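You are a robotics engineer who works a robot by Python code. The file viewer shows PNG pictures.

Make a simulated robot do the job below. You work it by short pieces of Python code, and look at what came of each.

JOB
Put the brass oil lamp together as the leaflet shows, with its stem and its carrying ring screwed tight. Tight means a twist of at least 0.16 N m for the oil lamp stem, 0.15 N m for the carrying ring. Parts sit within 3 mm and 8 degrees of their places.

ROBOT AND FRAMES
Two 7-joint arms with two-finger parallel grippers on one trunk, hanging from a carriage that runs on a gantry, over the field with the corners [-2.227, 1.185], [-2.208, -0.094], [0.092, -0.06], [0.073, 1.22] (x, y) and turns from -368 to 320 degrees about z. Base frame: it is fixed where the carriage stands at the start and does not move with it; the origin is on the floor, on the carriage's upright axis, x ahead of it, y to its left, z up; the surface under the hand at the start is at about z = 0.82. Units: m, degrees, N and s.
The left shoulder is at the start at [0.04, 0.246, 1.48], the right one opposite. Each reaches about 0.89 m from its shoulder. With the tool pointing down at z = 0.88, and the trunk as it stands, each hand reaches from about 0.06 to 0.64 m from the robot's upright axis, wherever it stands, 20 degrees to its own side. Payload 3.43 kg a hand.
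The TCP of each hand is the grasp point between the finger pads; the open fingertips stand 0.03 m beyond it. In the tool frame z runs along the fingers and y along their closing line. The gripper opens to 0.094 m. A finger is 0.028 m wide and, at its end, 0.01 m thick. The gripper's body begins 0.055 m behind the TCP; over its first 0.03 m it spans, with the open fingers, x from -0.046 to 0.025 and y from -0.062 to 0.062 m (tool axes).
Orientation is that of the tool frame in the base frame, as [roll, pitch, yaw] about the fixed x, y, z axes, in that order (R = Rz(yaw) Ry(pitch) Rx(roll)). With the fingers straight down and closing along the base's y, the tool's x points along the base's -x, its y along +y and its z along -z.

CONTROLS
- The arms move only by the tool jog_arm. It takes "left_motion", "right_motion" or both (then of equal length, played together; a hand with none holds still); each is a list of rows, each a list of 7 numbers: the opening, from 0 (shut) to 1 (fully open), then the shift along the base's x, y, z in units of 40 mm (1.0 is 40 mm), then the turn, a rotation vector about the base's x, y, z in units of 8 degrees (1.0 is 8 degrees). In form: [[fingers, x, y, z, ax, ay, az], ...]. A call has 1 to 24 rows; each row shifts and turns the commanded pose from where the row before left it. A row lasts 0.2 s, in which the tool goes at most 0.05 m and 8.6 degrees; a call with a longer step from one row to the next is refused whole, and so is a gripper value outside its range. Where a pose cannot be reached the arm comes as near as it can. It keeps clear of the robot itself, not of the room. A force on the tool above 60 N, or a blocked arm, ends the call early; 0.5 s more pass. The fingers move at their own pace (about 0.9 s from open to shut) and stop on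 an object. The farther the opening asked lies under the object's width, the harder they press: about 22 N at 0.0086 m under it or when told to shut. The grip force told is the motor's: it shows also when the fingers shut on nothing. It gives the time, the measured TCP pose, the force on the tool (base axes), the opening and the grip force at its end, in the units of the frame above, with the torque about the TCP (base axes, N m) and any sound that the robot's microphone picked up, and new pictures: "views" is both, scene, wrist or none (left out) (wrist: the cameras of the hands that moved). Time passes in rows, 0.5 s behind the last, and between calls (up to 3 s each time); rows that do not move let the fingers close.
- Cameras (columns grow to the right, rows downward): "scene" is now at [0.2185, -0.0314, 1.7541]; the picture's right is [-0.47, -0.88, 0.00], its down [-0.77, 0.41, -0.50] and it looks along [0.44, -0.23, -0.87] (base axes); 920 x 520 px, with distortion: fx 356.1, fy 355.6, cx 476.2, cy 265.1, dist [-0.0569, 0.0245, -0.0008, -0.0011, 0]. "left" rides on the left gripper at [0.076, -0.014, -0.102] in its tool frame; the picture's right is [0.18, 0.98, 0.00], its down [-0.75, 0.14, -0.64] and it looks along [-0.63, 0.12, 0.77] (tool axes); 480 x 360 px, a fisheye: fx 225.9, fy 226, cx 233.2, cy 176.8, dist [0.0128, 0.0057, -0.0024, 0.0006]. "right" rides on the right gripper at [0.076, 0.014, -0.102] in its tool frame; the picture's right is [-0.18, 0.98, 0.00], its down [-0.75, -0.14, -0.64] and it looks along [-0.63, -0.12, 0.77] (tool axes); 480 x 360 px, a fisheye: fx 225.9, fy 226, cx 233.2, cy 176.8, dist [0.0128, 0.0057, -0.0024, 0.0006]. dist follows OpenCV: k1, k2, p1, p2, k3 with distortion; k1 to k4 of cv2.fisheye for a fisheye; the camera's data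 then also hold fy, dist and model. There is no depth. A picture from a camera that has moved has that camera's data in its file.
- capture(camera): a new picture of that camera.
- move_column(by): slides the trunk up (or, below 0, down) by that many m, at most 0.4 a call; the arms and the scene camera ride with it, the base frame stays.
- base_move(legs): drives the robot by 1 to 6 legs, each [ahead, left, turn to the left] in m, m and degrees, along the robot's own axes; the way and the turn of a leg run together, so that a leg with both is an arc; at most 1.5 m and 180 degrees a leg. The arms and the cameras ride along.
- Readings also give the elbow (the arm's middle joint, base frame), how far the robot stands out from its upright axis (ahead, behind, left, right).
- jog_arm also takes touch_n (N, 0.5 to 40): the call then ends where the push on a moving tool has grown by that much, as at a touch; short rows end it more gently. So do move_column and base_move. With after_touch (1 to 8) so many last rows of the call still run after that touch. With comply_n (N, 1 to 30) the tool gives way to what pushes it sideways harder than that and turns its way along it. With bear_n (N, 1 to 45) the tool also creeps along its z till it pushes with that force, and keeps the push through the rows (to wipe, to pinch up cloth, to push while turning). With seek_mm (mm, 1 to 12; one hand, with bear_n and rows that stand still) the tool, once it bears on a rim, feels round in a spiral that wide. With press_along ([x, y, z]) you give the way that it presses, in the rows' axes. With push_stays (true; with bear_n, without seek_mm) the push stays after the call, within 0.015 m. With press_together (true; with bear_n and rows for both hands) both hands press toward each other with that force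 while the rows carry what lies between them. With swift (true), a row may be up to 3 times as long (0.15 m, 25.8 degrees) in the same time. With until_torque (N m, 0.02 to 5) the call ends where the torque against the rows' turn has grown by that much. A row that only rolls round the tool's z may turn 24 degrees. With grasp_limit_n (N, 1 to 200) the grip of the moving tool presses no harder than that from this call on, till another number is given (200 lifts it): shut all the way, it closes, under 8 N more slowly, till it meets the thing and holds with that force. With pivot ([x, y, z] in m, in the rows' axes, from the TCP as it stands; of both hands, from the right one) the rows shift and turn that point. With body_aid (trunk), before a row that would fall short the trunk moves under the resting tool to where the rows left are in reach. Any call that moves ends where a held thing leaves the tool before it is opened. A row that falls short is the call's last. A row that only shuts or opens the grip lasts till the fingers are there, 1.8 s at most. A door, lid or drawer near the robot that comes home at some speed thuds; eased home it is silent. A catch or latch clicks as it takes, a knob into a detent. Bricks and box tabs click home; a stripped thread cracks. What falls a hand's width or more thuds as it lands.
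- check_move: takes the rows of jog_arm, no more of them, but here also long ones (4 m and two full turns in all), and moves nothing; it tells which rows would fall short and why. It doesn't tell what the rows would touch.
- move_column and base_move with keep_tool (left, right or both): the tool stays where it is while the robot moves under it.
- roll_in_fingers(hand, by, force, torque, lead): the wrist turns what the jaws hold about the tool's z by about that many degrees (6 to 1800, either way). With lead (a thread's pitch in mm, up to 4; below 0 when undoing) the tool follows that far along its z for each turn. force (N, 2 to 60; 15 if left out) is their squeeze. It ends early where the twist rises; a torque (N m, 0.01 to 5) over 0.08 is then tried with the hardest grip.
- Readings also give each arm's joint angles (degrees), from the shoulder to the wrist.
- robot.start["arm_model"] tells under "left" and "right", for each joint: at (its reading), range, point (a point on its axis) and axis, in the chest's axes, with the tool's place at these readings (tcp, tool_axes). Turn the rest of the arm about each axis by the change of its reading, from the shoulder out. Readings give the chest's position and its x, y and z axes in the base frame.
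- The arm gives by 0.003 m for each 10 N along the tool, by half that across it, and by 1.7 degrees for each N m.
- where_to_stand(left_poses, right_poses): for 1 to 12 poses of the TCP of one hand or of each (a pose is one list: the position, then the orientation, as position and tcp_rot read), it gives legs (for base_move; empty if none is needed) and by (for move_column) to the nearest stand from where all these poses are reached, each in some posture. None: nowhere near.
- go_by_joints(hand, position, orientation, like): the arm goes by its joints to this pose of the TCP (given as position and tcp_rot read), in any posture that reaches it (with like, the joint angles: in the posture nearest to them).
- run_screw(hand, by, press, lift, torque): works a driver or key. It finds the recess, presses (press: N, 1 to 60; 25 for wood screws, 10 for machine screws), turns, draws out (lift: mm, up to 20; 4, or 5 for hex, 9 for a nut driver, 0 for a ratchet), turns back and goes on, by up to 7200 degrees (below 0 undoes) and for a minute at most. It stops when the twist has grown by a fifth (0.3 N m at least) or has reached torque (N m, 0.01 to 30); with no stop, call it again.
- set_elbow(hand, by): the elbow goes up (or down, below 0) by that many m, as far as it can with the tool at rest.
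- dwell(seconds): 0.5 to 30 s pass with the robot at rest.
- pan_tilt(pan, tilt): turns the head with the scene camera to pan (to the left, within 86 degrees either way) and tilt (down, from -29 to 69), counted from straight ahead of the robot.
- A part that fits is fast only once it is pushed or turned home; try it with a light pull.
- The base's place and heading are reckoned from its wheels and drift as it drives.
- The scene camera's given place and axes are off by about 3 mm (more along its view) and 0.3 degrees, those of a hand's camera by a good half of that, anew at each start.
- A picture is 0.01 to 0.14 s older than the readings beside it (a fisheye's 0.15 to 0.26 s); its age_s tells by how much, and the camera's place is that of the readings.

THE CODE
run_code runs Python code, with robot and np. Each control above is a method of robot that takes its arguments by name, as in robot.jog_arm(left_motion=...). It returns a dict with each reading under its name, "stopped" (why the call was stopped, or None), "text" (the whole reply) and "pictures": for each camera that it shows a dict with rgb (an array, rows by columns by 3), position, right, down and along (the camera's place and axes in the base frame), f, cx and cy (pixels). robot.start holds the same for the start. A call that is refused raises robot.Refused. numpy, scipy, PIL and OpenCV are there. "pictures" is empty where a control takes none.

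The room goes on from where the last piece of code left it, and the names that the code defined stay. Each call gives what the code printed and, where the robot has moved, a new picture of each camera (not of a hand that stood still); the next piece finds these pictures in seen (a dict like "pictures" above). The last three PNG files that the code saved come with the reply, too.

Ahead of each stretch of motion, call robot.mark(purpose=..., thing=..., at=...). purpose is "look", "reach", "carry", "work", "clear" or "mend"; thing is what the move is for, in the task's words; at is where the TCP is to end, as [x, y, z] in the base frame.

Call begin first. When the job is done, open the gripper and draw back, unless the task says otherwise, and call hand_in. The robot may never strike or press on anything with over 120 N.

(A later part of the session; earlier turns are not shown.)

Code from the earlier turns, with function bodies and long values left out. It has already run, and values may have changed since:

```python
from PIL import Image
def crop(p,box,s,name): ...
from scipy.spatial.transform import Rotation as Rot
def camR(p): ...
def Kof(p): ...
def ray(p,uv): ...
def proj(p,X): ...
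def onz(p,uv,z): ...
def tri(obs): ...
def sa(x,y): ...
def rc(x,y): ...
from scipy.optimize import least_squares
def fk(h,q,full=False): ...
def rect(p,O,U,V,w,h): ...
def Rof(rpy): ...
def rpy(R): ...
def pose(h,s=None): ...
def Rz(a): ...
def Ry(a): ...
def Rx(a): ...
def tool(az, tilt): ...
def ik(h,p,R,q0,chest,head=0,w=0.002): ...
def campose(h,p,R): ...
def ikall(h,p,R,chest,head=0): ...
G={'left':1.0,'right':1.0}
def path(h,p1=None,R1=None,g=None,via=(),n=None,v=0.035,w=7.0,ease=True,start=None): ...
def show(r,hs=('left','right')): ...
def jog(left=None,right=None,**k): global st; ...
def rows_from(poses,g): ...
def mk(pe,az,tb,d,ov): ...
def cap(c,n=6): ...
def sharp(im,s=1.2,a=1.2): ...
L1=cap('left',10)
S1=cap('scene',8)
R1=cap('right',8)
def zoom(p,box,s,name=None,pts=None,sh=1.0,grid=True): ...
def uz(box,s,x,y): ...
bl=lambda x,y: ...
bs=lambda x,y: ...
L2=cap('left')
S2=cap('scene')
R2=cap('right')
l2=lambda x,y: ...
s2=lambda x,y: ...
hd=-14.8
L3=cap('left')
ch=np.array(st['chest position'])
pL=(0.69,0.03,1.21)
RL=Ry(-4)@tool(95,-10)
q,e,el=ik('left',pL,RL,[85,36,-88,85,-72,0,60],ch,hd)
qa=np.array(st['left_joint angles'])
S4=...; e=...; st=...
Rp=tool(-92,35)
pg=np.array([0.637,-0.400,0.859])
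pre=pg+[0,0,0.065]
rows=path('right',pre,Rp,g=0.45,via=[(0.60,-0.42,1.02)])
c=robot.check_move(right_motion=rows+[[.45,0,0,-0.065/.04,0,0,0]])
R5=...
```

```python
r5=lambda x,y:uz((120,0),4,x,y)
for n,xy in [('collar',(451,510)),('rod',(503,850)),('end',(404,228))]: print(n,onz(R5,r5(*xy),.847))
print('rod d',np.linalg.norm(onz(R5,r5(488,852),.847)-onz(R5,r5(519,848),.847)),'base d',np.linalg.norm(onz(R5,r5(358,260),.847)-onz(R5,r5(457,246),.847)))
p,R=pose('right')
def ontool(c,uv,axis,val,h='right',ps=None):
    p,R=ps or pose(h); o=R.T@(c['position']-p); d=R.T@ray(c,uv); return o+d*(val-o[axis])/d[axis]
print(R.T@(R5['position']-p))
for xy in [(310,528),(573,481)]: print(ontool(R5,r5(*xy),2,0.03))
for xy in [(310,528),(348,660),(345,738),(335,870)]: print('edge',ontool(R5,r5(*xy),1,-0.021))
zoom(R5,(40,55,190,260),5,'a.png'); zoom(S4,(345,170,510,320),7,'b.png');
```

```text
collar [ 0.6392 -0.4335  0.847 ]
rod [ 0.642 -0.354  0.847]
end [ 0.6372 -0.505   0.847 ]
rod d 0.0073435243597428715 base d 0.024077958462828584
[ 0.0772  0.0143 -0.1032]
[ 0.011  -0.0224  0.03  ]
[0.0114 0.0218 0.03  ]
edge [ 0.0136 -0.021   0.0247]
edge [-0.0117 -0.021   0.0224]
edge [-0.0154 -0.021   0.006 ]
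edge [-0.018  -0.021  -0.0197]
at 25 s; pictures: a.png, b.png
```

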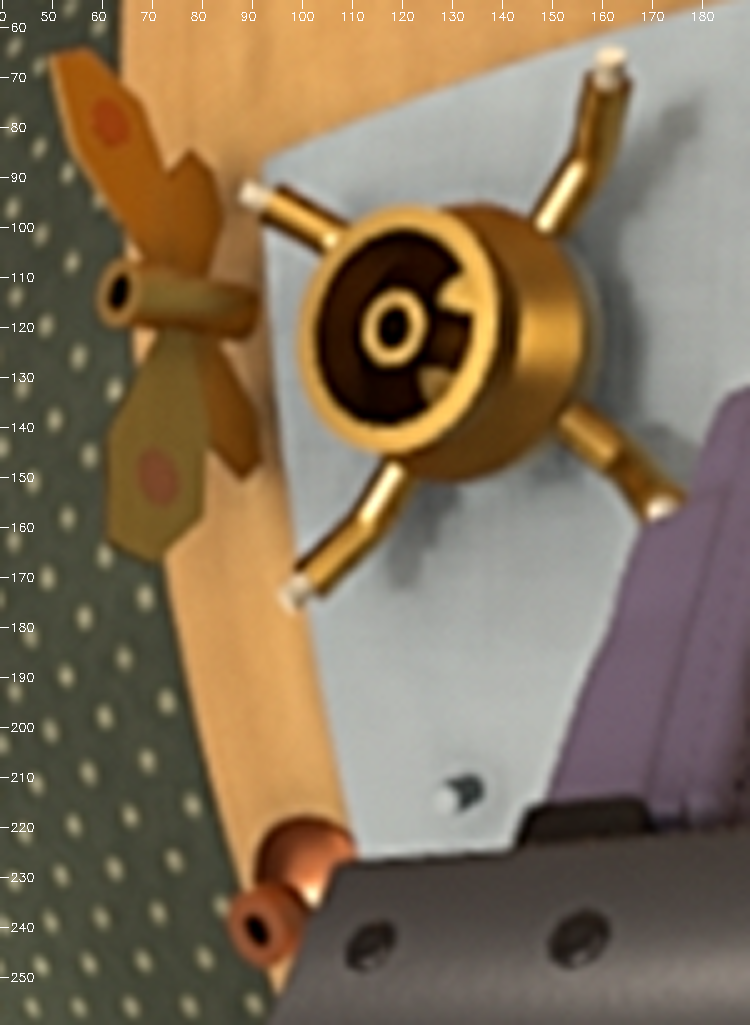

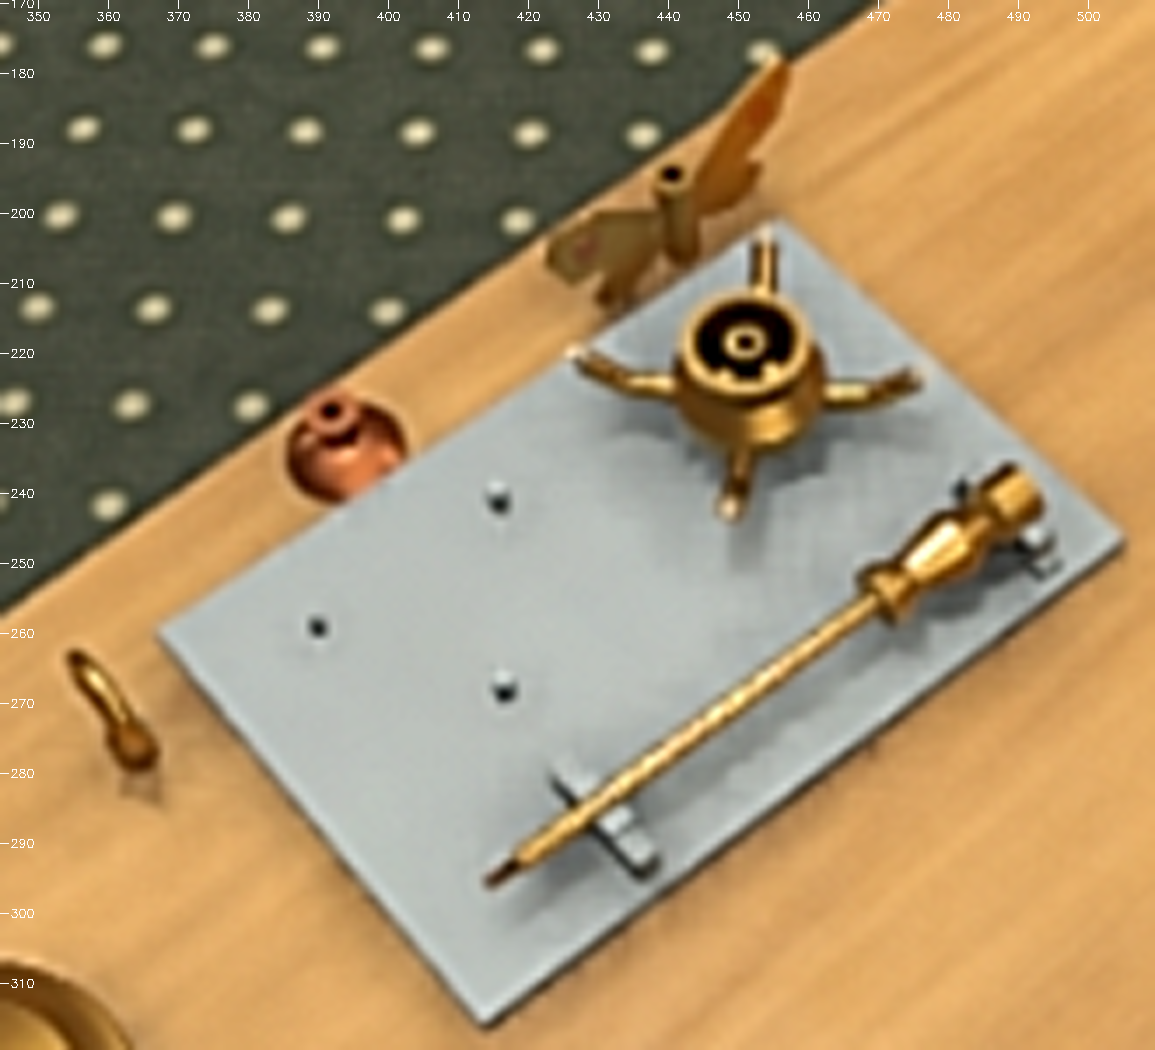

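```python
pg=np.array([0.6405,-0.396,0.860])
robot.mark(purpose='reach',thing='oil lamp stem',at=list(map(float,pg)))
jog(right=path('right',pg,Rp,g=0.28,via=[(0.641,-0.396,0.91)],v=0.014))
R6=cap('right'); P6=pose('right')
if st['stopped'] is None and np.linalg.norm(st['right_wrist_force'])<4:
    jog(right=[[0,0,0,0,0,0,0]]*2)
    R7=cap('right'); P7=pose('right')
    Image.fromarray(np.hstack([zoom(R6,(160,0,310,230),4),zoom(R7,(160,0,310,230),4)])).save('a.png')
```

```text
t 29.0 stopped: None chest [0.0879, -0.0533, 1.3192] [0.0886, -0.0504, -15.0]
  right [0.642, -0.3974, 0.8624] [179.9, -35.2, -92.1] F [-3.5, 1.7, 10.4] M [-0.03, 0.04, -0.06] gap 0.0254 0.1 
    q [62.0, -1.8, -60.8, 22.2, -66.9, -71.0, -5.6] elbow [0.3688, -0.3425, 1.1728]
  {"right joints allow a turn about the tool's z of": [310.0, -170.0]}
at 29 s; pictures: scene, right
```

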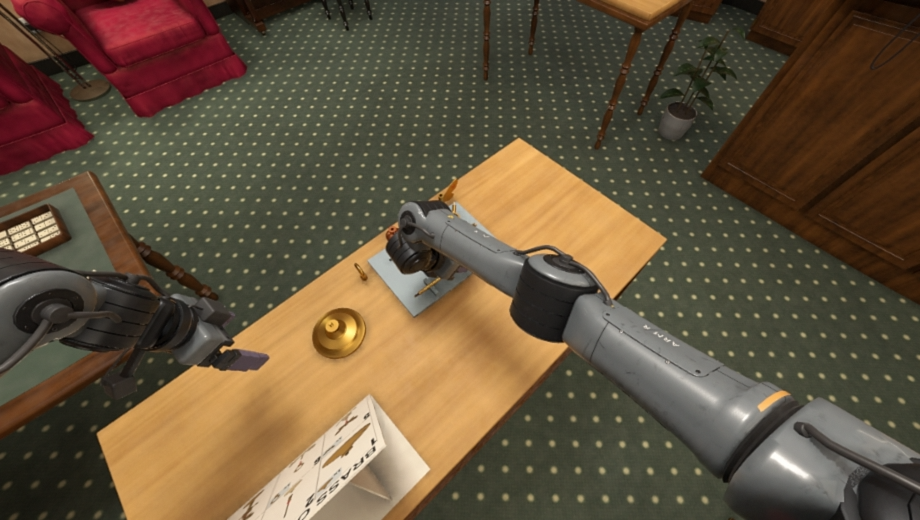

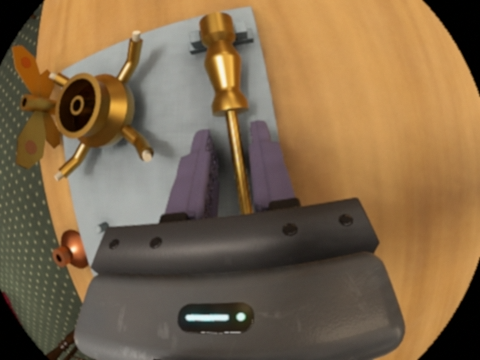

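```python
zoom(R6,(10,0,290,275),4,'a.png')
print(R6['position'],P6[1].T@(R6['position']-P6[0]))
```

```text
[ 0.6283 -0.4009  0.9912] [ 0.0775  0.0137 -0.1029]
at 29 s; pictures: a.png
```

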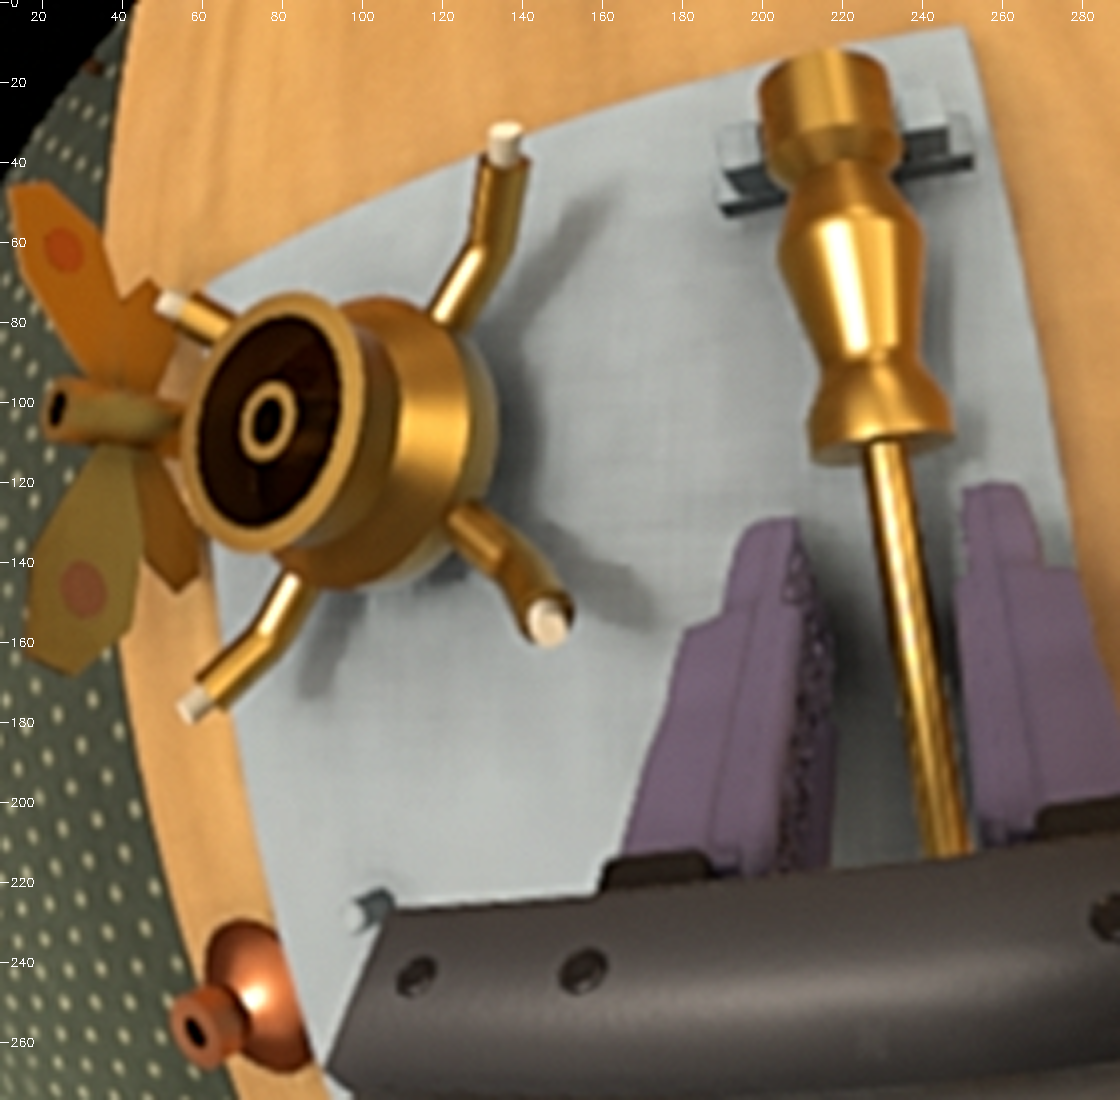

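```python
r6=lambda x,y:uz((10,0),4,x,y); r5b=lambda x,y:uz((40,55),5,x,y); s4=lambda x,y:uz((345,170),7,x,y); l3=lambda x,y:uz((150,75),7,x,y)
OBS={
'matNR':[(R5,r5(513,168)),(R6,r6(964,27)),(S4,s4(1126,540)),(S2,s2(1032,401))],
'fonttop':[(R5,r5b(395,326)),(R6,r6(268,421)),(S4,s4(745,342)),(L2,l2(1131,592)),(S2,s2(750,257))],
'wick3':[(R5,r5b(611,60)),(R6,r6(505,136)),(L2,l2(1089,688)),(S2,s2(881,279))],
'wick2':[(R5,r5b(660,510)),(R6,r6(548,628)),(L2,l2(995,609)),(S2,s2(738,386)),(S4,s4(729,511))],
'wick1':[(R5,r5b(290,599)),(R6,r6(187,712)),(L2,l2(1132,435)),(S2,s2(622,261)),(S4,s4(572,352))],
'wick4':[(R5,r5b(247,191)),(R6,r6(165,302)),(S2,s2(766,167)),(S4,s4(766,235))],
'refltop':[(R5,r5b(119,292)),(R6,r6(58,406)),(S4,s4(672,174)),(S2,s2(694,121))],
'lidtop':[(R5,r5b(258,930)),(R6,r6(195,1029)),(S4,s4(331,411)),(S2,s2(441,303))],
'peg2':[(R5,r5b(448,798)),(R6,r6(354,917))],
'collar':[(R5,r5(451,508)),(R6,r6(882,446))],
'boss':[(L2,l2(265,194)),(S2,s2(147,824)),(L3,l3(451,395))],
'matNL':[(L2,l2(535,548)),(S2,s2(560,773)),(S4,s4(485,1024)),(L3,l3(71,637))],
'spot1':[(R5,r5b(110,122)),(R6,r6(64,250)),(S4,s4(762,108))],
'spot2':[(R5,r5b(158,476)),(R6,r6(84,590)),(S4,s4(586,247))],
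}
for n,o in OBS.items():
    print(n,tri(o[:2])[0],'all',tri(o)[0],[tuple(map(float,x)) for x in tri(o)[1]])
for z in (.847,.850,.853,.856):
    print(z,np.linalg.norm(onz(R5,r5(398,510),z)-onz(R5,r5(500,496),z)),np.linalg.norm(onz(R6,r6(809,450),z)-onz(R6,r6(954,426),z)),onz(R6,r6(882,446),z),onz(R6,r6(946,850),z))
```

```text
matNR [ 0.6067 -0.5281  0.8234] all [ 0.6055 -0.5352  0.8128] [(0.2, -1.0), (0.1, 0.8), (-0.1, 0.3), (-0.1, -0.3)]
fonttop [ 0.7382 -0.4607  0.8747] all [ 0.7349 -0.4619  0.8774] [(0.8, -2.1), (0.9, -4.8), (-1.1, -0.3), (-1.4, 0.4), (-1.2, -0.4)]
wick3 [ 0.693  -0.5048  0.8606] all [ 0.6909 -0.5058  0.8623] [(0.8, -2.0), (1.6, -3.5), (-1.2, -0.4), (-1.6, -0.7)]
wick2 [ 0.7016 -0.4168  0.8493] all [ 0.6925 -0.4168  0.8635] [(3.4, -0.2), (2.2, -5.2), (-1.0, 0.3), (-1.0, -0.9), (-1.1, -0.8)]
wick1 [ 0.782  -0.4169  0.8647] all [ 0.7804 -0.4186  0.866 ] [(0.0, -1.5), (-0.4, -2.7), (-1.2, 0.9), (-1.0, -0.1), (-0.8, -0.2)]
wick4 [ 0.7831 -0.5072  0.8612] all [ 0.7701 -0.5025  0.8722] [(2.4, -2.0), (0.3, -4.9), (-1.3, 0.4), (-1.1, -0.2)]
refltop [ 0.8246 -0.4974  0.8633] all [ 0.8162 -0.4962  0.8698] [(0.7, -2.2), (-0.9, -3.0), (-0.8, 0.4), (-0.8, 0.4)]
lidtop [ 0.8359 -0.3424  0.8454] all [ 0.8288 -0.3443  0.8509] [(0.6, -0.6), (-0.2, 0.7), (-0.0, -0.2), (-0.1, -0.0)]
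peg2 [ 0.767  -0.3681  0.8441] all [ 0.767  -0.3681  0.8441] [(0.1, 0.2), (-0.1, -0.3)]
collar [ 0.6406 -0.4362  0.8317] all [ 0.6406 -0.4362  0.8317] [(-0.2, 0.0), (0.3, -0.0)]
boss [ 0.7002 -0.0928  0.8642] all [ 0.7009 -0.0928  0.8646] [(-0.9, -0.4), (0.1, -0.8), (-0.8, -0.3)]
matNL [ 0.6132 -0.2427  0.8234] all [ 0.613  -0.2422  0.8233] [(-1.8, 0.0), (0.1, -0.9), (0.1, -0.5), (-0.2, -0.1)]
spot1 [ 0.8286 -0.5433  0.8611] all [ 0.825  -0.5442  0.863 ] [(0.7, -2.0), (0.6, -2.9), (-2.0, 0.4)]
spot2 [ 0.8206 -0.4518  0.8605] all [ 0.8105 -0.4504  0.8691] [(0.6, -0.5), (-1.6, -1.9), (-0.6, 0.6)]
0.847 0.023664497176050372 0.023896078816098818 [ 0.6397 -0.4328  0.847 ] [ 0.6418 -0.3663  0.847 ]
0.85 0.023318861871629064 0.023398934319231224 [ 0.6394 -0.4322  0.85  ] [ 0.6415 -0.367   0.85  ]
0.853 0.022973226567207645 0.022901789822363742 [ 0.6392 -0.4315  0.853 ] [ 0.6412 -0.3677  0.853 ]
0.856 0.022627591262786326 0.022404645325496263 [ 0.639  -0.4308  0.856 ] [ 0.641  -0.3685  0.856 ]
at 29 s; pictures: none, as the robot has not moved
```

```python
for nm in ['L1','L2','L3','L4','S1','S2','S4','R1','R2','R4','R5','R6']:
    globals()[nm]['id']=nm
OBS['boss']+= [(L1,bl(431,419)),(S1,bs(176,717))]
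OBS['matNL']+=[(L1,bl(356,836)),(S1,bs(607,777)),(R2,(376.5,105))]
OBS['matFL']=[(L2,l2(822,70)),(S2,s2(315,472)),(S4,s4(157,632)),(S1,bs(411,419)),(R1,uz((175,120),6,750,449))]
OBS['matNR']+=[(R1,uz((175,120),6,38,176))]
OBS['matFR']=[(R5,r5b(264,160)),(S2,s2(773,146)),(S1,bs(970,193))]
OBS['tip']=[(L2,l2(654,545)),(S2,s2(561,670)),(S4,s4(485,883)),(S1,bs(633,668)),(R1,uz((175,120),6,709,184))]
OBS['fonttop']+=[(S1,bs(925,287)),(R1,uz((175,120),6,262,473))]
OBS['collar']+=[(S4,s4(877,594))]
def corr(p,d):
    R=camR(p); o=dict(p); o['position']=p['position']+R@d[:3]; R2_=R@Rot.from_rotvec(d[3:6]).as_matrix()
    o['right'],o['down'],o['along']=R2_.T; return o
def BA(OBS,verbose=True):
    views={p['id']:p for o in OBS.values() for p,_ in o}; vn=list(views); names=list(OBS)
    X0=np.array([tri(OBS[n])[0] for n in names])
    sm={'L':np.r_[[.0018]*2,.0025,[np.radians(.18)]*3],'R':np.r_[[.0018]*2,.0025,[np.radians(.18)]*3],'S':np.r_[.003,.003,.005,[np.radians(.3)]*3]}
    sv=np.r_[[.0006]*3,[np.radians(.1)]*3]
    byv={v:[(i,uv) for i,n in enumerate(names) for p,uv in OBS[n] if p['id']==v] for v in vn}
    def un(x): return {k:x[6*i:6*i+6]*sm[k] for i,k in enumerate('LRS')},{v:x[18+6*i:24+6*i]*sv for i,v in enumerate(vn)},X0+x[18+6*len(vn):].reshape(-1,3)*.001
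    def f(x):
        M,Vv,X=un(x); r=[x[:18+6*len(vn)]]
        for v in vn:
            c=corr(views[v],M[v[0]]+Vv[v]); r.append(((proj(c,X[[i for i,_ in byv[v]]])-np.array([uv for _,uv in byv[v]]))/.45).ravel())
        return np.concatenate(r)
    s=least_squares(f,np.zeros(18+6*len(vn)+X0.size),loss='soft_l1',f_scale=2)
    M,Vv,X=un(s.x); sd=np.sqrt(np.diag(np.linalg.inv(s.jac.T@s.jac)))[18+6*len(vn):].reshape(-1,3)
    if verbose:
        for k in M: print(k,M[k][:3]*1000,np.degrees(M[k][3:]))
        print('rms',np.sqrt(np.mean(s.fun[18+6*len(vn):]**2)),{v:np.round(Vv[v][:3]*1000,1).tolist() for v in vn})
        for n,x,d in zip(names,X,sd): print(n,x,np.round(d,1))
    return M,Vv,dict(zip(names,X))
M,Vv,XX=BA(OBS)
for c,ps,gp,a,b in [(R1,pose('right',robot.start),.0939,(162.5,138.7),(302,114.5)),(R5,(p,R),.0421,r5(310,528),r5(573,481)),(R6,P6,.0254,r6(797,518),r6(962,487))]:
    c=corr(c,M['R']); print(gp,ontool(c,a,2,.03,ps=ps),ontool(c,b,2,.03,ps=ps))
```

```text
L [-1.0078 -0.1414  0.9099] [-0.0207  0.0028 -0.0676]
R [ 1.2595 -1.8289 -2.6104] [ 0.0276  0.0001 -0.0224]
S [-0.762  -0.7161  3.2555] [ 0.1013 -0.1695 -0.2413]
rms 0.6023287940698522 {'R5': [-0.0, 0.5, -0.1], 'R6': [0.2, -0.7, 0.0], 'S4': [-0.0, -0.0, 0.0], 'S2': [-0.0, -0.1, 0.0], 'R1': [-0.1, 0.1, 0.0], 'L2': [-0.2, -0.2, -0.1], 'S1': [0.0, 0.1, -0.0], 'L3': [0.1, 0.1, 0.1], 'L1': [-0.0, 0.1, -0.0], 'R2': [0.1, -0.2, -0.1]}
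matNR [ 0.605  -0.5278  0.8289] [1.  1.6 2.4]
fonttop [ 0.737  -0.4629  0.8762] [1.4 1.3 2.2]
wick3 [ 0.6912 -0.5068  0.8627] [1.3 1.7 2.5]
wick2 [ 0.6945 -0.4172  0.8622] [1.2 1.2 2.3]
wick1 [ 0.7831 -0.4191  0.8642] [1.4 1.2 2.1]
wick4 [ 0.7781 -0.507   0.8663] [2.4 1.9 2.8]
refltop [ 0.8241 -0.4999  0.8646] [2.5 1.8 2.7]
lidtop [ 0.8358 -0.3439  0.8461] [2.  1.2 2.5]
peg2 [ 0.768  -0.3693  0.8428] [3.4 1.4 4.3]
collar [ 0.6371 -0.4344  0.8537] [1.1 1.3 3.7]
boss [ 0.7009 -0.0915  0.8677] [0.9 1.  2.2]
matNL [ 0.6149 -0.2409  0.8258] [1.  1.1 2.2]
spot1 [ 0.8281 -0.5463  0.8623] [3.1 2.4 3. ]
spot2 [ 0.8204 -0.4542  0.8614] [2.8 1.5 2.9]
matFL [ 0.812  -0.2457  0.8281] [1.4 1.2 2.5]
matFR [ 0.806  -0.5357  0.8261] [5.2 3.9 6.9]
tip [ 0.6437 -0.2677  0.8489] [1.1 1.1 2.2]
0.0939 [ 0.011  -0.0496  0.03  ] [0.0117 0.0492 0.03  ]
0.0421 [ 0.0135 -0.0209  0.03  ] [0.0138 0.0237 0.03  ]
0.0254 [ 0.0139 -0.0134  0.03  ] [0.0144 0.0144 0.03  ]
at 29 s; pictures: none, as the robot has not moved
```

```python
robot.mark(purpose='reach',thing='oil lamp stem',at=[0.6405,-0.397,0.865])
jog(right=[[0.2,-0.001/.04,0,0.0035/.04,0,0,0],[0,0,0,0,0,0,0],[0,0,0,0,0,0,0]])
R7=cap('right'); P7=pose('right'); R7['id']='R7'
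Image.fromarray(np.hstack([zoom(R6,(160,0,310,230),4),zoom(R7,(160,0,310,230),4)])).save('a.png')
```

```text
t 30.0 stopped: None chest [0.0878, -0.0531, 1.319] [0.0887, -0.0504, -15.0]
  right [0.6394, -0.398, 0.8639] [179.8, -35.2, -92.0] F [-1.3, 0.3, -0.7] M [0.01, -0.02, 0.02] gap 0.0075 21.9 
    q [61.8, -1.4, -60.8, 23.3, -68.5, -71.4, -4.0] elbow [0.367, -0.3435, 1.1743]
  {'left_mean force': [0.54, -0.1, -0.32], 'right_mean force': [-0.97, 0.34, -0.53], "right joints allow a turn about the tool's z of": [310.0, -170.0]}
at 30 s; pictures: scene, right, a.png
```

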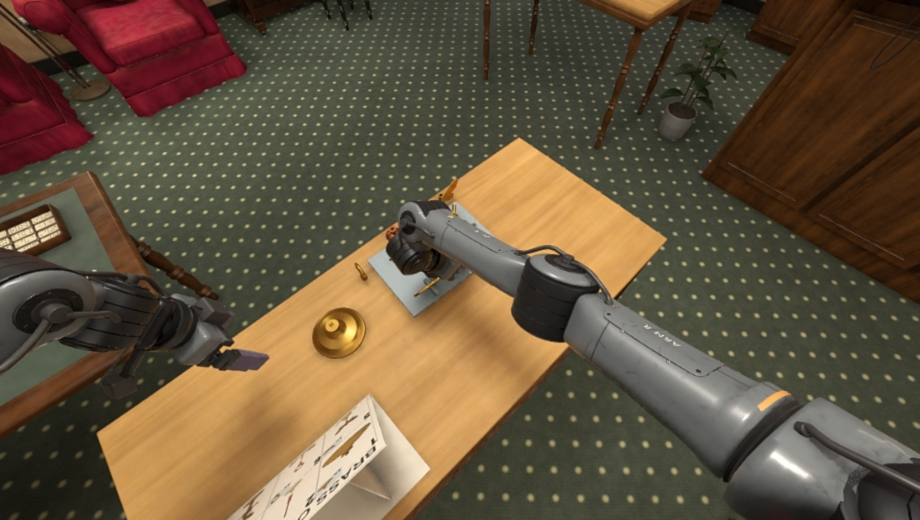

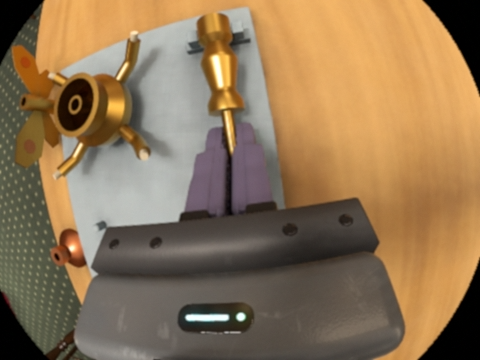

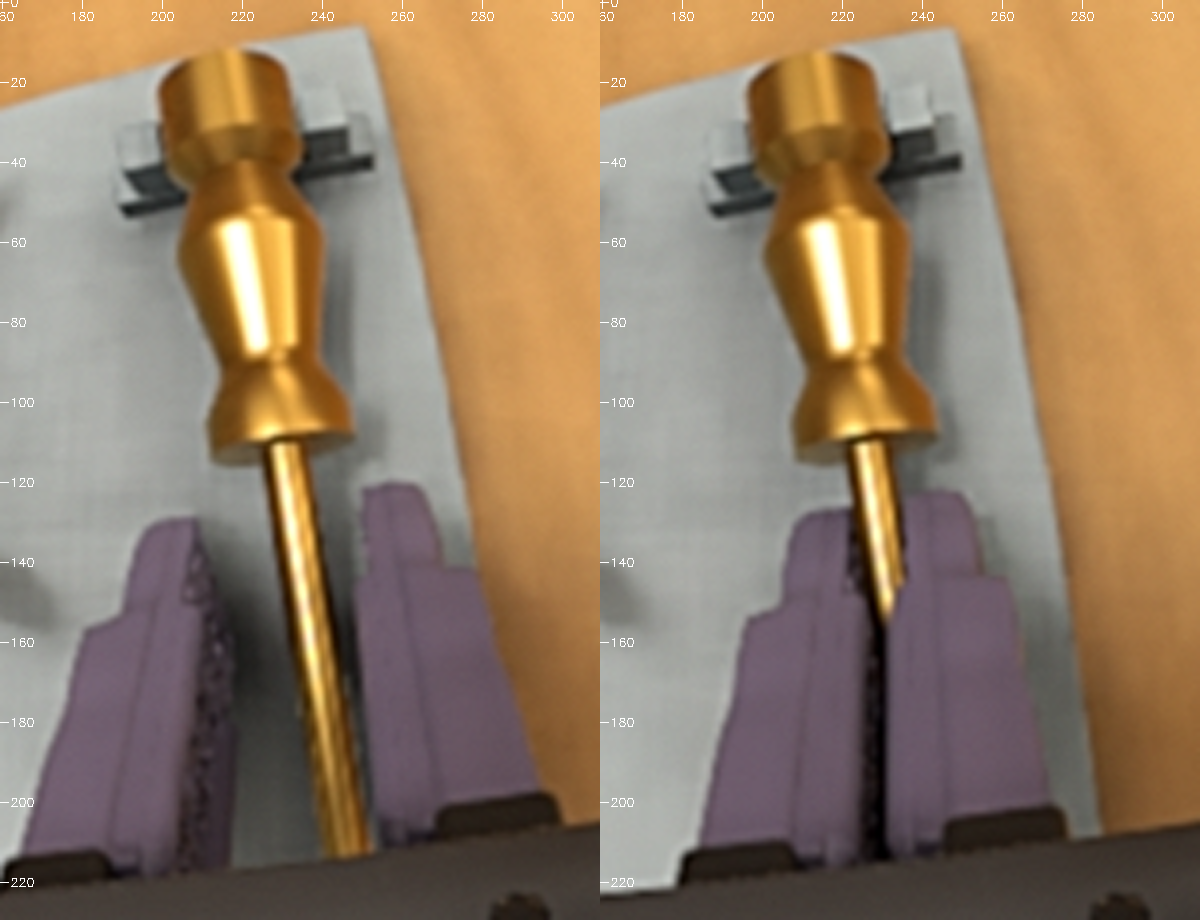

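```python
def curve(h,p1,R1,via,n,r0=0.0,r1=1.0,g=None,g0u=0,g1u=.6):
    p0,R0=pose(h)
    rows=path(h,p1,R0,via=via,n=n)
    u=np.linspace(0,1,n+1); a=np.clip((u-r0)/(r1-r0),0,1); a=0.7*a+0.3*(3*a*a-2*a**3)
    rv=np.degrees(Rot.from_matrix(R1@R0.T).as_rotvec())/8
    for i,r in enumerate(rows):
        r[4:]=list(map(float,rv*(a[i+1]-a[i])))
        if g is not None: r[0]=float(G[h]+(g-G[h])*np.clip((u[i+1]-g0u)/(g1u-g0u),0,1))
    return rows
def sim(h,rows):
    p,R=pose(h); out=[]
    for r in rows:
        p=p+np.array(r[1:4])*.04; R=Rot.from_rotvec(np.radians(np.array(r[4:])*8)).as_matrix()@R; out.append((p,R))
    return out
Ru=tool(210,-54.8); ph=np.array([0.6898,-0.0985,1.007])
rows=curve('right',ph,Ru,[(0.6394,-0.398,1.06),(0.62,-0.36,1.06),(0.68,-0.11,1.06)],22,r0=0.17,r1=.92)
bt=P7[1].T@(np.array([.636,-.5085,.851])-P7[0])
for (p_,R_),r in list(zip(sim('right',rows),rows))[::2]: print(p_,p_+R_@bt,round(np.linalg.norm(r[4:])*8,1))
c=robot.check_move(right_motion=rows); print(c['text'])
if 'every row' in c['text']:
    robot.mark(purpose='carry',thing='oil lamp stem',at=[0.69,-0.0985,0.985])
    jog(right=rows)
    R8=cap('right');L8=cap('left');S8=cap('scene');P8=pose('right')
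    zoom(R8,(140,0,290,160),6,'a.png');zoom(L8,(175,90,260,205),9,'b.png');zoom(S8,(260,250,400,370),8,'c.png')
```

```text
[ 0.6394 -0.398   0.8745] [ 0.636  -0.5085  0.8616] 0.0
[ 0.6389 -0.3964  0.917 ] [ 0.6355 -0.5069  0.9041] 0.0
[ 0.638  -0.3905  0.9591] [ 0.6304 -0.4993  0.937 ] 4.9
[ 0.6374 -0.3748  0.9985] [ 0.6234 -0.478   0.959 ] 6.0
[ 0.6391 -0.3443  1.0275] [ 0.6205 -0.4372  0.969 ] 6.7
[ 0.6437 -0.3049  1.0422] [ 0.6237 -0.3827  0.9652] 7.1
[ 0.6503 -0.2632  1.0476] [ 0.6327 -0.3225  0.955 ] 7.2
[ 0.6581 -0.2214  1.0476] [ 0.6465 -0.2605  0.944 ] 7.0
[ 0.6669 -0.18    1.0435] [ 0.6637 -0.1995  0.9339] 6.4
[ 0.6767 -0.1396  1.0347] [ 0.6828 -0.1422  0.9236] 5.5
[ 0.6874 -0.1034  1.016 ] [ 0.699  -0.0976  0.9055] 1.1
right hand would fall short: row 15, 16, 17, 18, 19, 20, 21, 22 (row 15: the arm would meet the robot's body; short by 0.01 m and 3.0 degrees; another posture of the arm reaches the last pose; with body_aid the robot looks for a place from which the rows are in reach)
at 30 s; pictures: scene
```

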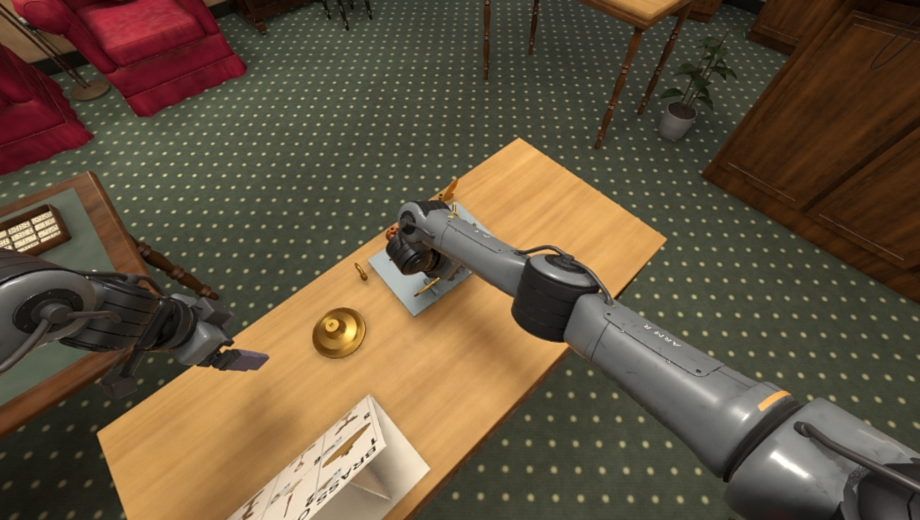

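```python
for az in (210,220,230):
  for (r0,r1,xv) in [(.17,.92,.62),(.13,.80,.62),(.13,.80,.67)]:
    Ru=tool(az,-54.8); ph=np.array([.701,-.092,1.007])+0.0129*np.array([np.cos(np.radians(az)),np.sin(np.radians(az)),0])
    rows=curve('right',ph,Ru,[(0.6394,-0.398,1.04),(xv,-0.38,1.03),(0.69,-0.12,1.04)],22,r0=r0,r1=r1)
    print(az,r0,r1,xv,round(max(np.linalg.norm(r[4:])*8 for r in rows),1),robot.check_move(right_motion=rows)['text'][:170])
```

```text
210 0.17 0.92 0.62 7.2 right hand would fall short: row 15, 16, 17, 18, 19, 20, 21, 22 (row 15: the arm would meet the robot's body; short by 0.01 m and 3.0 degrees; another posture of the arm 
210 0.13 0.8 0.62 8.1 right hand would fall short: row 14, 15, 16, 17, 18, 19, 20, 21, 22 (row 14: the arm would meet the robot's body; short by 0.019 m and 7.0 degrees; another posture of the
210 0.13 0.8 0.67 8.1 right hand would fall short: row 13, 14, 15, 16, 17, 18, 19, 20, 21, 22 (row 13: the arm would meet the robot's body; short by 0.01 m and 4.0 degrees; another posture of 
220 0.17 0.92 0.62 6.9 right hand would fall short: row 15, 16, 17, 18, 19, 20, 21, 22 (row 15: the arm would meet the robot's body; short by 0.007 m and 3.0 degrees; another posture of the arm
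220 0.13 0.8 0.62 7.8 right hand would fall short: row 14, 15, 16, 17, 18, 19, 20, 21, 22 (row 14: the arm would meet the robot's body; short by 0.019 m and 7.0 degrees; another posture of the
220 0.13 0.8 0.67 7.8 right hand would fall short: row 13, 14, 15, 16, 17, 18, 19, 20, 21, 22 (row 13: the arm would meet the robot's body; short by 0.01 m and 4.0 degrees; another posture of 
230 0.17 0.92 0.62 6.7 right hand would fall short: row 15, 16, 17, 18, 19, 20, 21, 22 (row 15: the arm would meet the robot's body; short by 0.007 m and 2.0 degrees; another posture of the arm
230 0.13 0.8 0.62 7.5 right hand would fall short: row 14, 15, 16, 17, 18, 19, 20, 21, 22 (row 14: the arm would meet the robot's body; short by 0.009 m and 3.0 degrees; another posture of the
230 0.13 0.8 0.67 7.5 right hand would fall short: row 14, 15, 16, 17, 18, 19, 20, 21, 22 (row 14: the arm would meet the robot's body; short by 0.016 m and 6.0 degrees; another posture of the
at 30 s; pictures: scene
```

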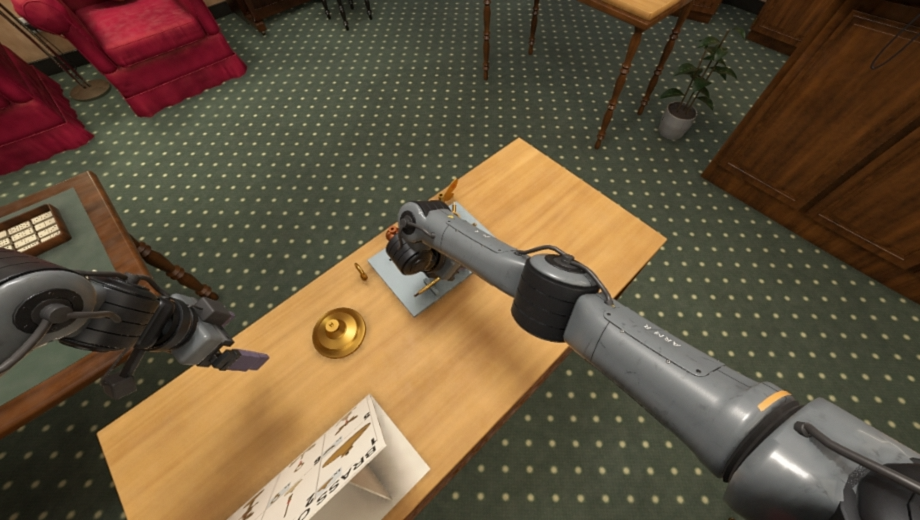

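```python
def jac(h,q):
    a,b=fk(h,q);J=np.zeros((6,7))
    for i in range(7):
        d=np.zeros(7);d[i]=.01;a2,b2=fk(h,q+d)
        J[:3,i]=(a2-a)/np.radians(.01);J[3:,i]=Rot.from_matrix(b2@b.T).as_rotvec()/np.radians(.01)
    return a,b,J
def simq(h,rows,q=None,every=3):
    C=np.array(st['chest axes']).T; ch=np.array(st['chest position']); q=np.array(st[h+'_joint angles'] if q is None else q,float)
    for i,(p_,R_) in enumerate(sim(h,rows)):
        for _ in range(12):
            a,b,J=jac(h,q); e=np.r_[C.T@(p_-ch)-a,Rot.from_matrix(C.T@R_@b.T).as_rotvec()]
            q=q+np.degrees(J.T@np.linalg.solve(J@J.T+1e-4*np.eye(6),e))*.6
        if i%every==0 or i==len(rows)-1: print(i+1,np.round(q),C@fk(h,q,True)[2][3]+ch)
simq('right',rows)
robot.mark(purpose='carry',thing='oil lamp stem',at=[0.69,-0.0985,0.985])
jog(right=curve('right',(0.637,-0.395,0.955),tool(-95,22),[(0.6394,-0.398,0.93)],7,r0=.35))
st=robot.set_elbow(hand='right',by=float(max(0.02,1.25-st['right_elbow'][2]))); show(st,['right'])
Ru=tool(215,-54.8); ph=np.array([.701,-.092,1.007])+0.0129*np.array([np.cos(np.radians(215)),np.sin(np.radians(215)),0])
rows=curve('right',ph,Ru,[(0.637,-0.38,1.05),(0.68,-0.12,1.05)],16,r0=0,r1=.95)
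simq('right',rows); print(round(max(np.linalg.norm(r[4:])*8 for r in rows),1),robot.check_move(right_motion=rows)['text'])
for (p_,R_) in sim('right',rows)[::2]: print(p_,p_+R_@bt)
```

```text
1 [ 62.  -1. -60.  24. -72. -72.  -1.] [ 0.3691 -0.3478  1.1765]
4 [ 66.   1. -51.  30. -91. -74.  13.] [ 0.3752 -0.3647  1.1979]
7 [  67.    5.  -39.   39. -103.  -65.   27.] [ 0.3719 -0.3933  1.2081]
10 [  62.    6.  -27.   51. -103.  -57.   34.] [ 0.3593 -0.404   1.1856]
13 [ 52.   5. -16.  64. -94. -50.  35.] [ 0.3328 -0.3943  1.1328]
16 [ 40.   1. -10.  73. -80. -45.  30.] [ 0.2979 -0.3617  1.0798]
19 [ 34.  -4. -11.  76. -68. -43.  24.] [ 0.2806 -0.3252  1.0581]
22 [ 33.  -8. -16.  73. -60. -43.  19.] [ 0.2785 -0.3035  1.0553]
t 33.3 stopped: None chest [0.0875, -0.0524, 1.3204] [0.0887, -0.0504, -15.0]
  right [0.6354, -0.3927, 0.9534] [180.0, -21.8, -94.9] F [0.7, -0.6, -2.9] M [0.07, 0.01, -0.02] gap 0.0074 22.8 
    q [39.2, 2.5, -20.0, 68.3, -23.9, -108.4, -62.9] elbow [0.2926, -0.3641, 1.0769]
  {"right joints allow a turn about the tool's z of": [40.0, -150.0]}
t 35.5 stopped: None chest [0.0878, -0.0522, 1.3204] [0.0887, -0.0504, -15.0]
  right [0.6359, -0.3928, 0.9539] [-179.9, -22.0, -94.9] F [-0.2, -0.4, -4.1] M [0.05, -0.01, 0.04] gap 0.0074 21.6 
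    q [52.1, 3.9, -57.3, 50.9, 76.8, -114.6, -140.3] elbow [0.334, -0.3672, 1.1257]
  {'right hand out of reach, approached as far as the arm can': 'row 1'}
1 [  53.    6.  -57.   54.   79. -118. -140.] [ 0.3328 -0.3783  1.1274]
4 [  55.    7.  -55.   62.   84. -128. -132.] [ 0.3375 -0.3868  1.1379]
7 [  52.    2.  -49.   66.   95. -129. -129.] [ 0.3391 -0.3599  1.1297]
10 [  50.   -7.  -40.   64.  115. -126. -137.] [ 0.3397 -0.3106  1.1217]
13 [  51.  -14.  -39.   53.  143. -136. -151.] [ 0.3462 -0.2725  1.1329]
16 [  56.  -22.  -40.   25.  159. -160. -159.] [ 0.3587 -0.2289  1.1668]
6.8 right hand would fall short: row 10, 11, 12, 13, 14, 15, 16 (row 10: the arm would meet the robot's body; short by 0.015 m and 4.0 degrees; another posture of the arm reaches the last pose; with body_aid the robot looks for a place from which the rows are in reach)
[ 0.6362 -0.3902  0.9648] [ 0.6258 -0.4918  0.9205]
[ 0.6405 -0.3622  0.9986] [ 0.6258 -0.4553  0.9394]
[ 0.6471 -0.3223  1.0178] [ 0.6299 -0.4027  0.9428]
[ 0.6544 -0.2794  1.0285] [ 0.6376 -0.3433  0.9389]
[ 0.6621 -0.2356  1.0337] [ 0.6492 -0.2805  0.9327]
[ 0.6701 -0.1914  1.0342] [ 0.6639 -0.2172  0.9261]
[ 0.6786 -0.1477  1.0296] [ 0.6806 -0.156   0.9186]
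[ 0.6879 -0.1066  1.0151] [ 0.6981 -0.101   0.9044]
at 35 s; pictures: scene, right
```

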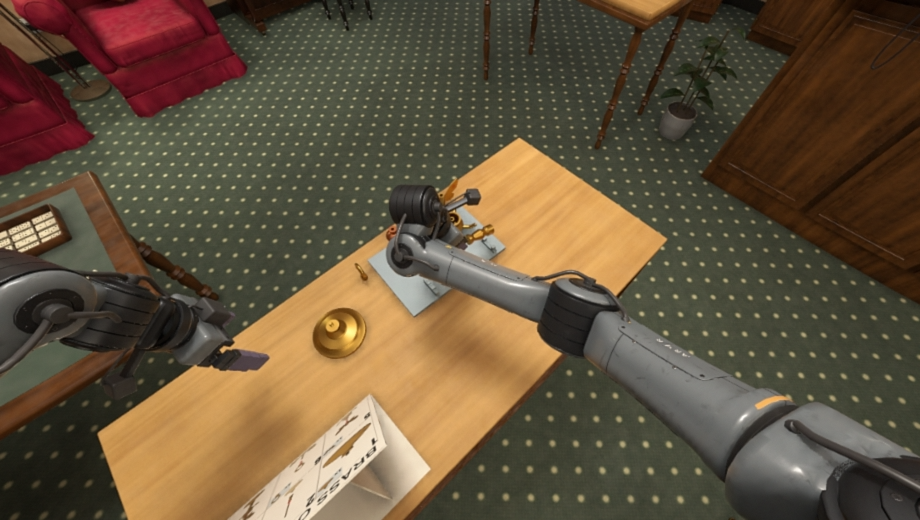

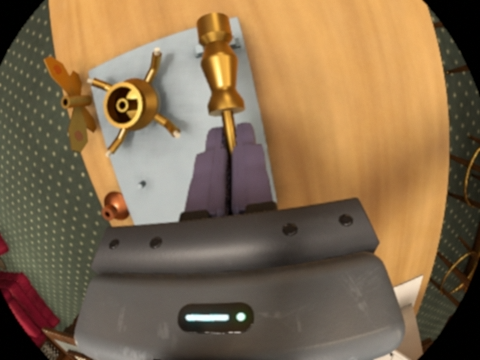

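```python
R8=cap('right');R8['id']='R8'
ch=np.array(st['chest position'])
q,e,el=ik('right',ph+[0,0,0.03],Ru,[65,28,-85,88,-25,-15,75],ch,hd);print(q,e,el)
qa=np.array(st['right_joint angles'])
for u in np.linspace(0,1,9):
    a,b,pts=fk('right',qa+(q-qa)*u,True); print(Rz(hd)@a+ch,Rz(hd)@(a+b@bt)+ch)
for pm,Rm in [((0.66,-0.27,1.02),tool(200,-50)),((0.66,-0.27,1.02),tool(215,-50)),((0.67,-0.22,1.02),tool(215,-54.8)),((0.68,-0.17,1.02),tool(215,-54.8))]:
    rows=curve('right',pm,Rm,[(0.64,-0.38,1.04)],16)
    print(round(max(np.linalg.norm(r[4:])*8 for r in rows),1),robot.check_move(right_motion=rows)['text'],min((p_+R_@bt)[2] for p_,R_ in sim('right',rows)))
```

```text
[ 68.  19. -83.  88. -29. -26.  82.] 0.0 [ 0.3396 -0.4587  1.2001]
[ 0.6363 -0.3928  0.9535] [ 0.6281 -0.4971  0.9157]
[ 0.678  -0.4109  0.9962] [ 0.6616 -0.5197  0.9791]
[ 0.7243 -0.4063  1.0404] [ 0.7064 -0.5157  1.0298]
[ 0.767  -0.3769  1.0792] [ 0.7581 -0.4864  1.0616]
[ 0.7971 -0.3256  1.1055] [ 0.8089 -0.4311  1.0718]
[ 0.8074 -0.2606  1.1141] [ 0.8442 -0.3503  1.0594]
[ 0.7931 -0.1932  1.1032] [ 0.8449 -0.2533  1.0251]
[ 0.7532 -0.1355  1.0752] [ 0.7971 -0.1595  0.9757]
[ 0.6906 -0.098   1.0366] [ 0.7015 -0.0916  0.926 ]
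6.7 right hand would fall short: row 12, 13, 14, 15, 16 (row 12: the arm would meet the robot's body; short by 0.005 m and 3.0 degrees; another posture of the arm reaches the last pose; with body_aid the robot looks for a place from which the rows are in reach) 0.9087582497873744
6.1 right hand would fall short: row 13, 14, 15, 16 (row 13: the arm would meet the robot's body; short by 0.006 m and 3.0 degrees; another posture of the arm reaches the last pose; with body_aid the robot looks for a place from which the rows are in reach) 0.9087582497873744
6.4 right hand would fall short: row 12, 13, 14, 15, 16 (row 12: the arm would meet the robot's body; short by 0.013 m and 6.0 degrees; another posture of the arm reaches the last pose; with body_aid the robot looks for a place from which the rows are in reach) 0.9094498386262413
6.4 right hand would fall short: row 11, 12, 13, 14, 15, 16 (row 11: the arm would meet the robot's body; short by 0.015 m and 5.0 degrees; another posture of the arm reaches the last pose; with body_aid the robot looks for a place from which the rows are in reach) 0.9094498386262413
at 35 s; pictures: scene
```

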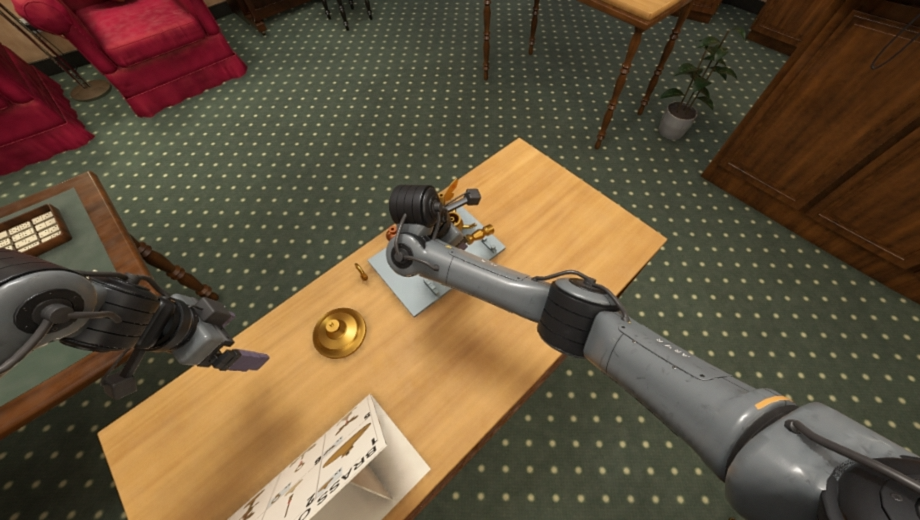

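```python
robot.mark(purpose='carry',thing='oil lamp stem',at=[0.69,-0.099,0.985])
st=robot.go_by_joints(hand='right',position=list(map(float,ph+[0,0,0.015])),orientation=list(map(float,rpy(Ru))),like=[68,22,-86,86,-27,-20,82]); show(st,['right'])
def snap(n,cams=('right','left','scene')):
    for c in cams:
        d=cap(c); d['id']=c[0].upper()+str(n); d['pr']=pose('right'); d['pl']=pose('left'); globals()[d['id']]=d
snap(9)
zoom(R9,(140,0,290,160),6,'a.png');zoom(L9,(175,90,260,205),9,'b.png');zoom(S9,(240,220,400,370),7,'c.png');
```

```text
t 41.6 stopped: None chest [0.0875, -0.0525, 1.3199] [0.0887, -0.0504, -15.0]
  right [0.6898, -0.1001, 1.0217] [179.6, 54.5, -145.5] F [-0.3, 0.0, -2.3] M [-0.03, 0.03, 0.02] gap 0.0074 22.3 
    q [70.6, 19.1, -88.9, 87.2, -25.2, -24.1, 84.7] elbow [0.342, -0.459, 1.2119]
at 42 s; pictures: scene, right, a.png, b.png, c.png
```

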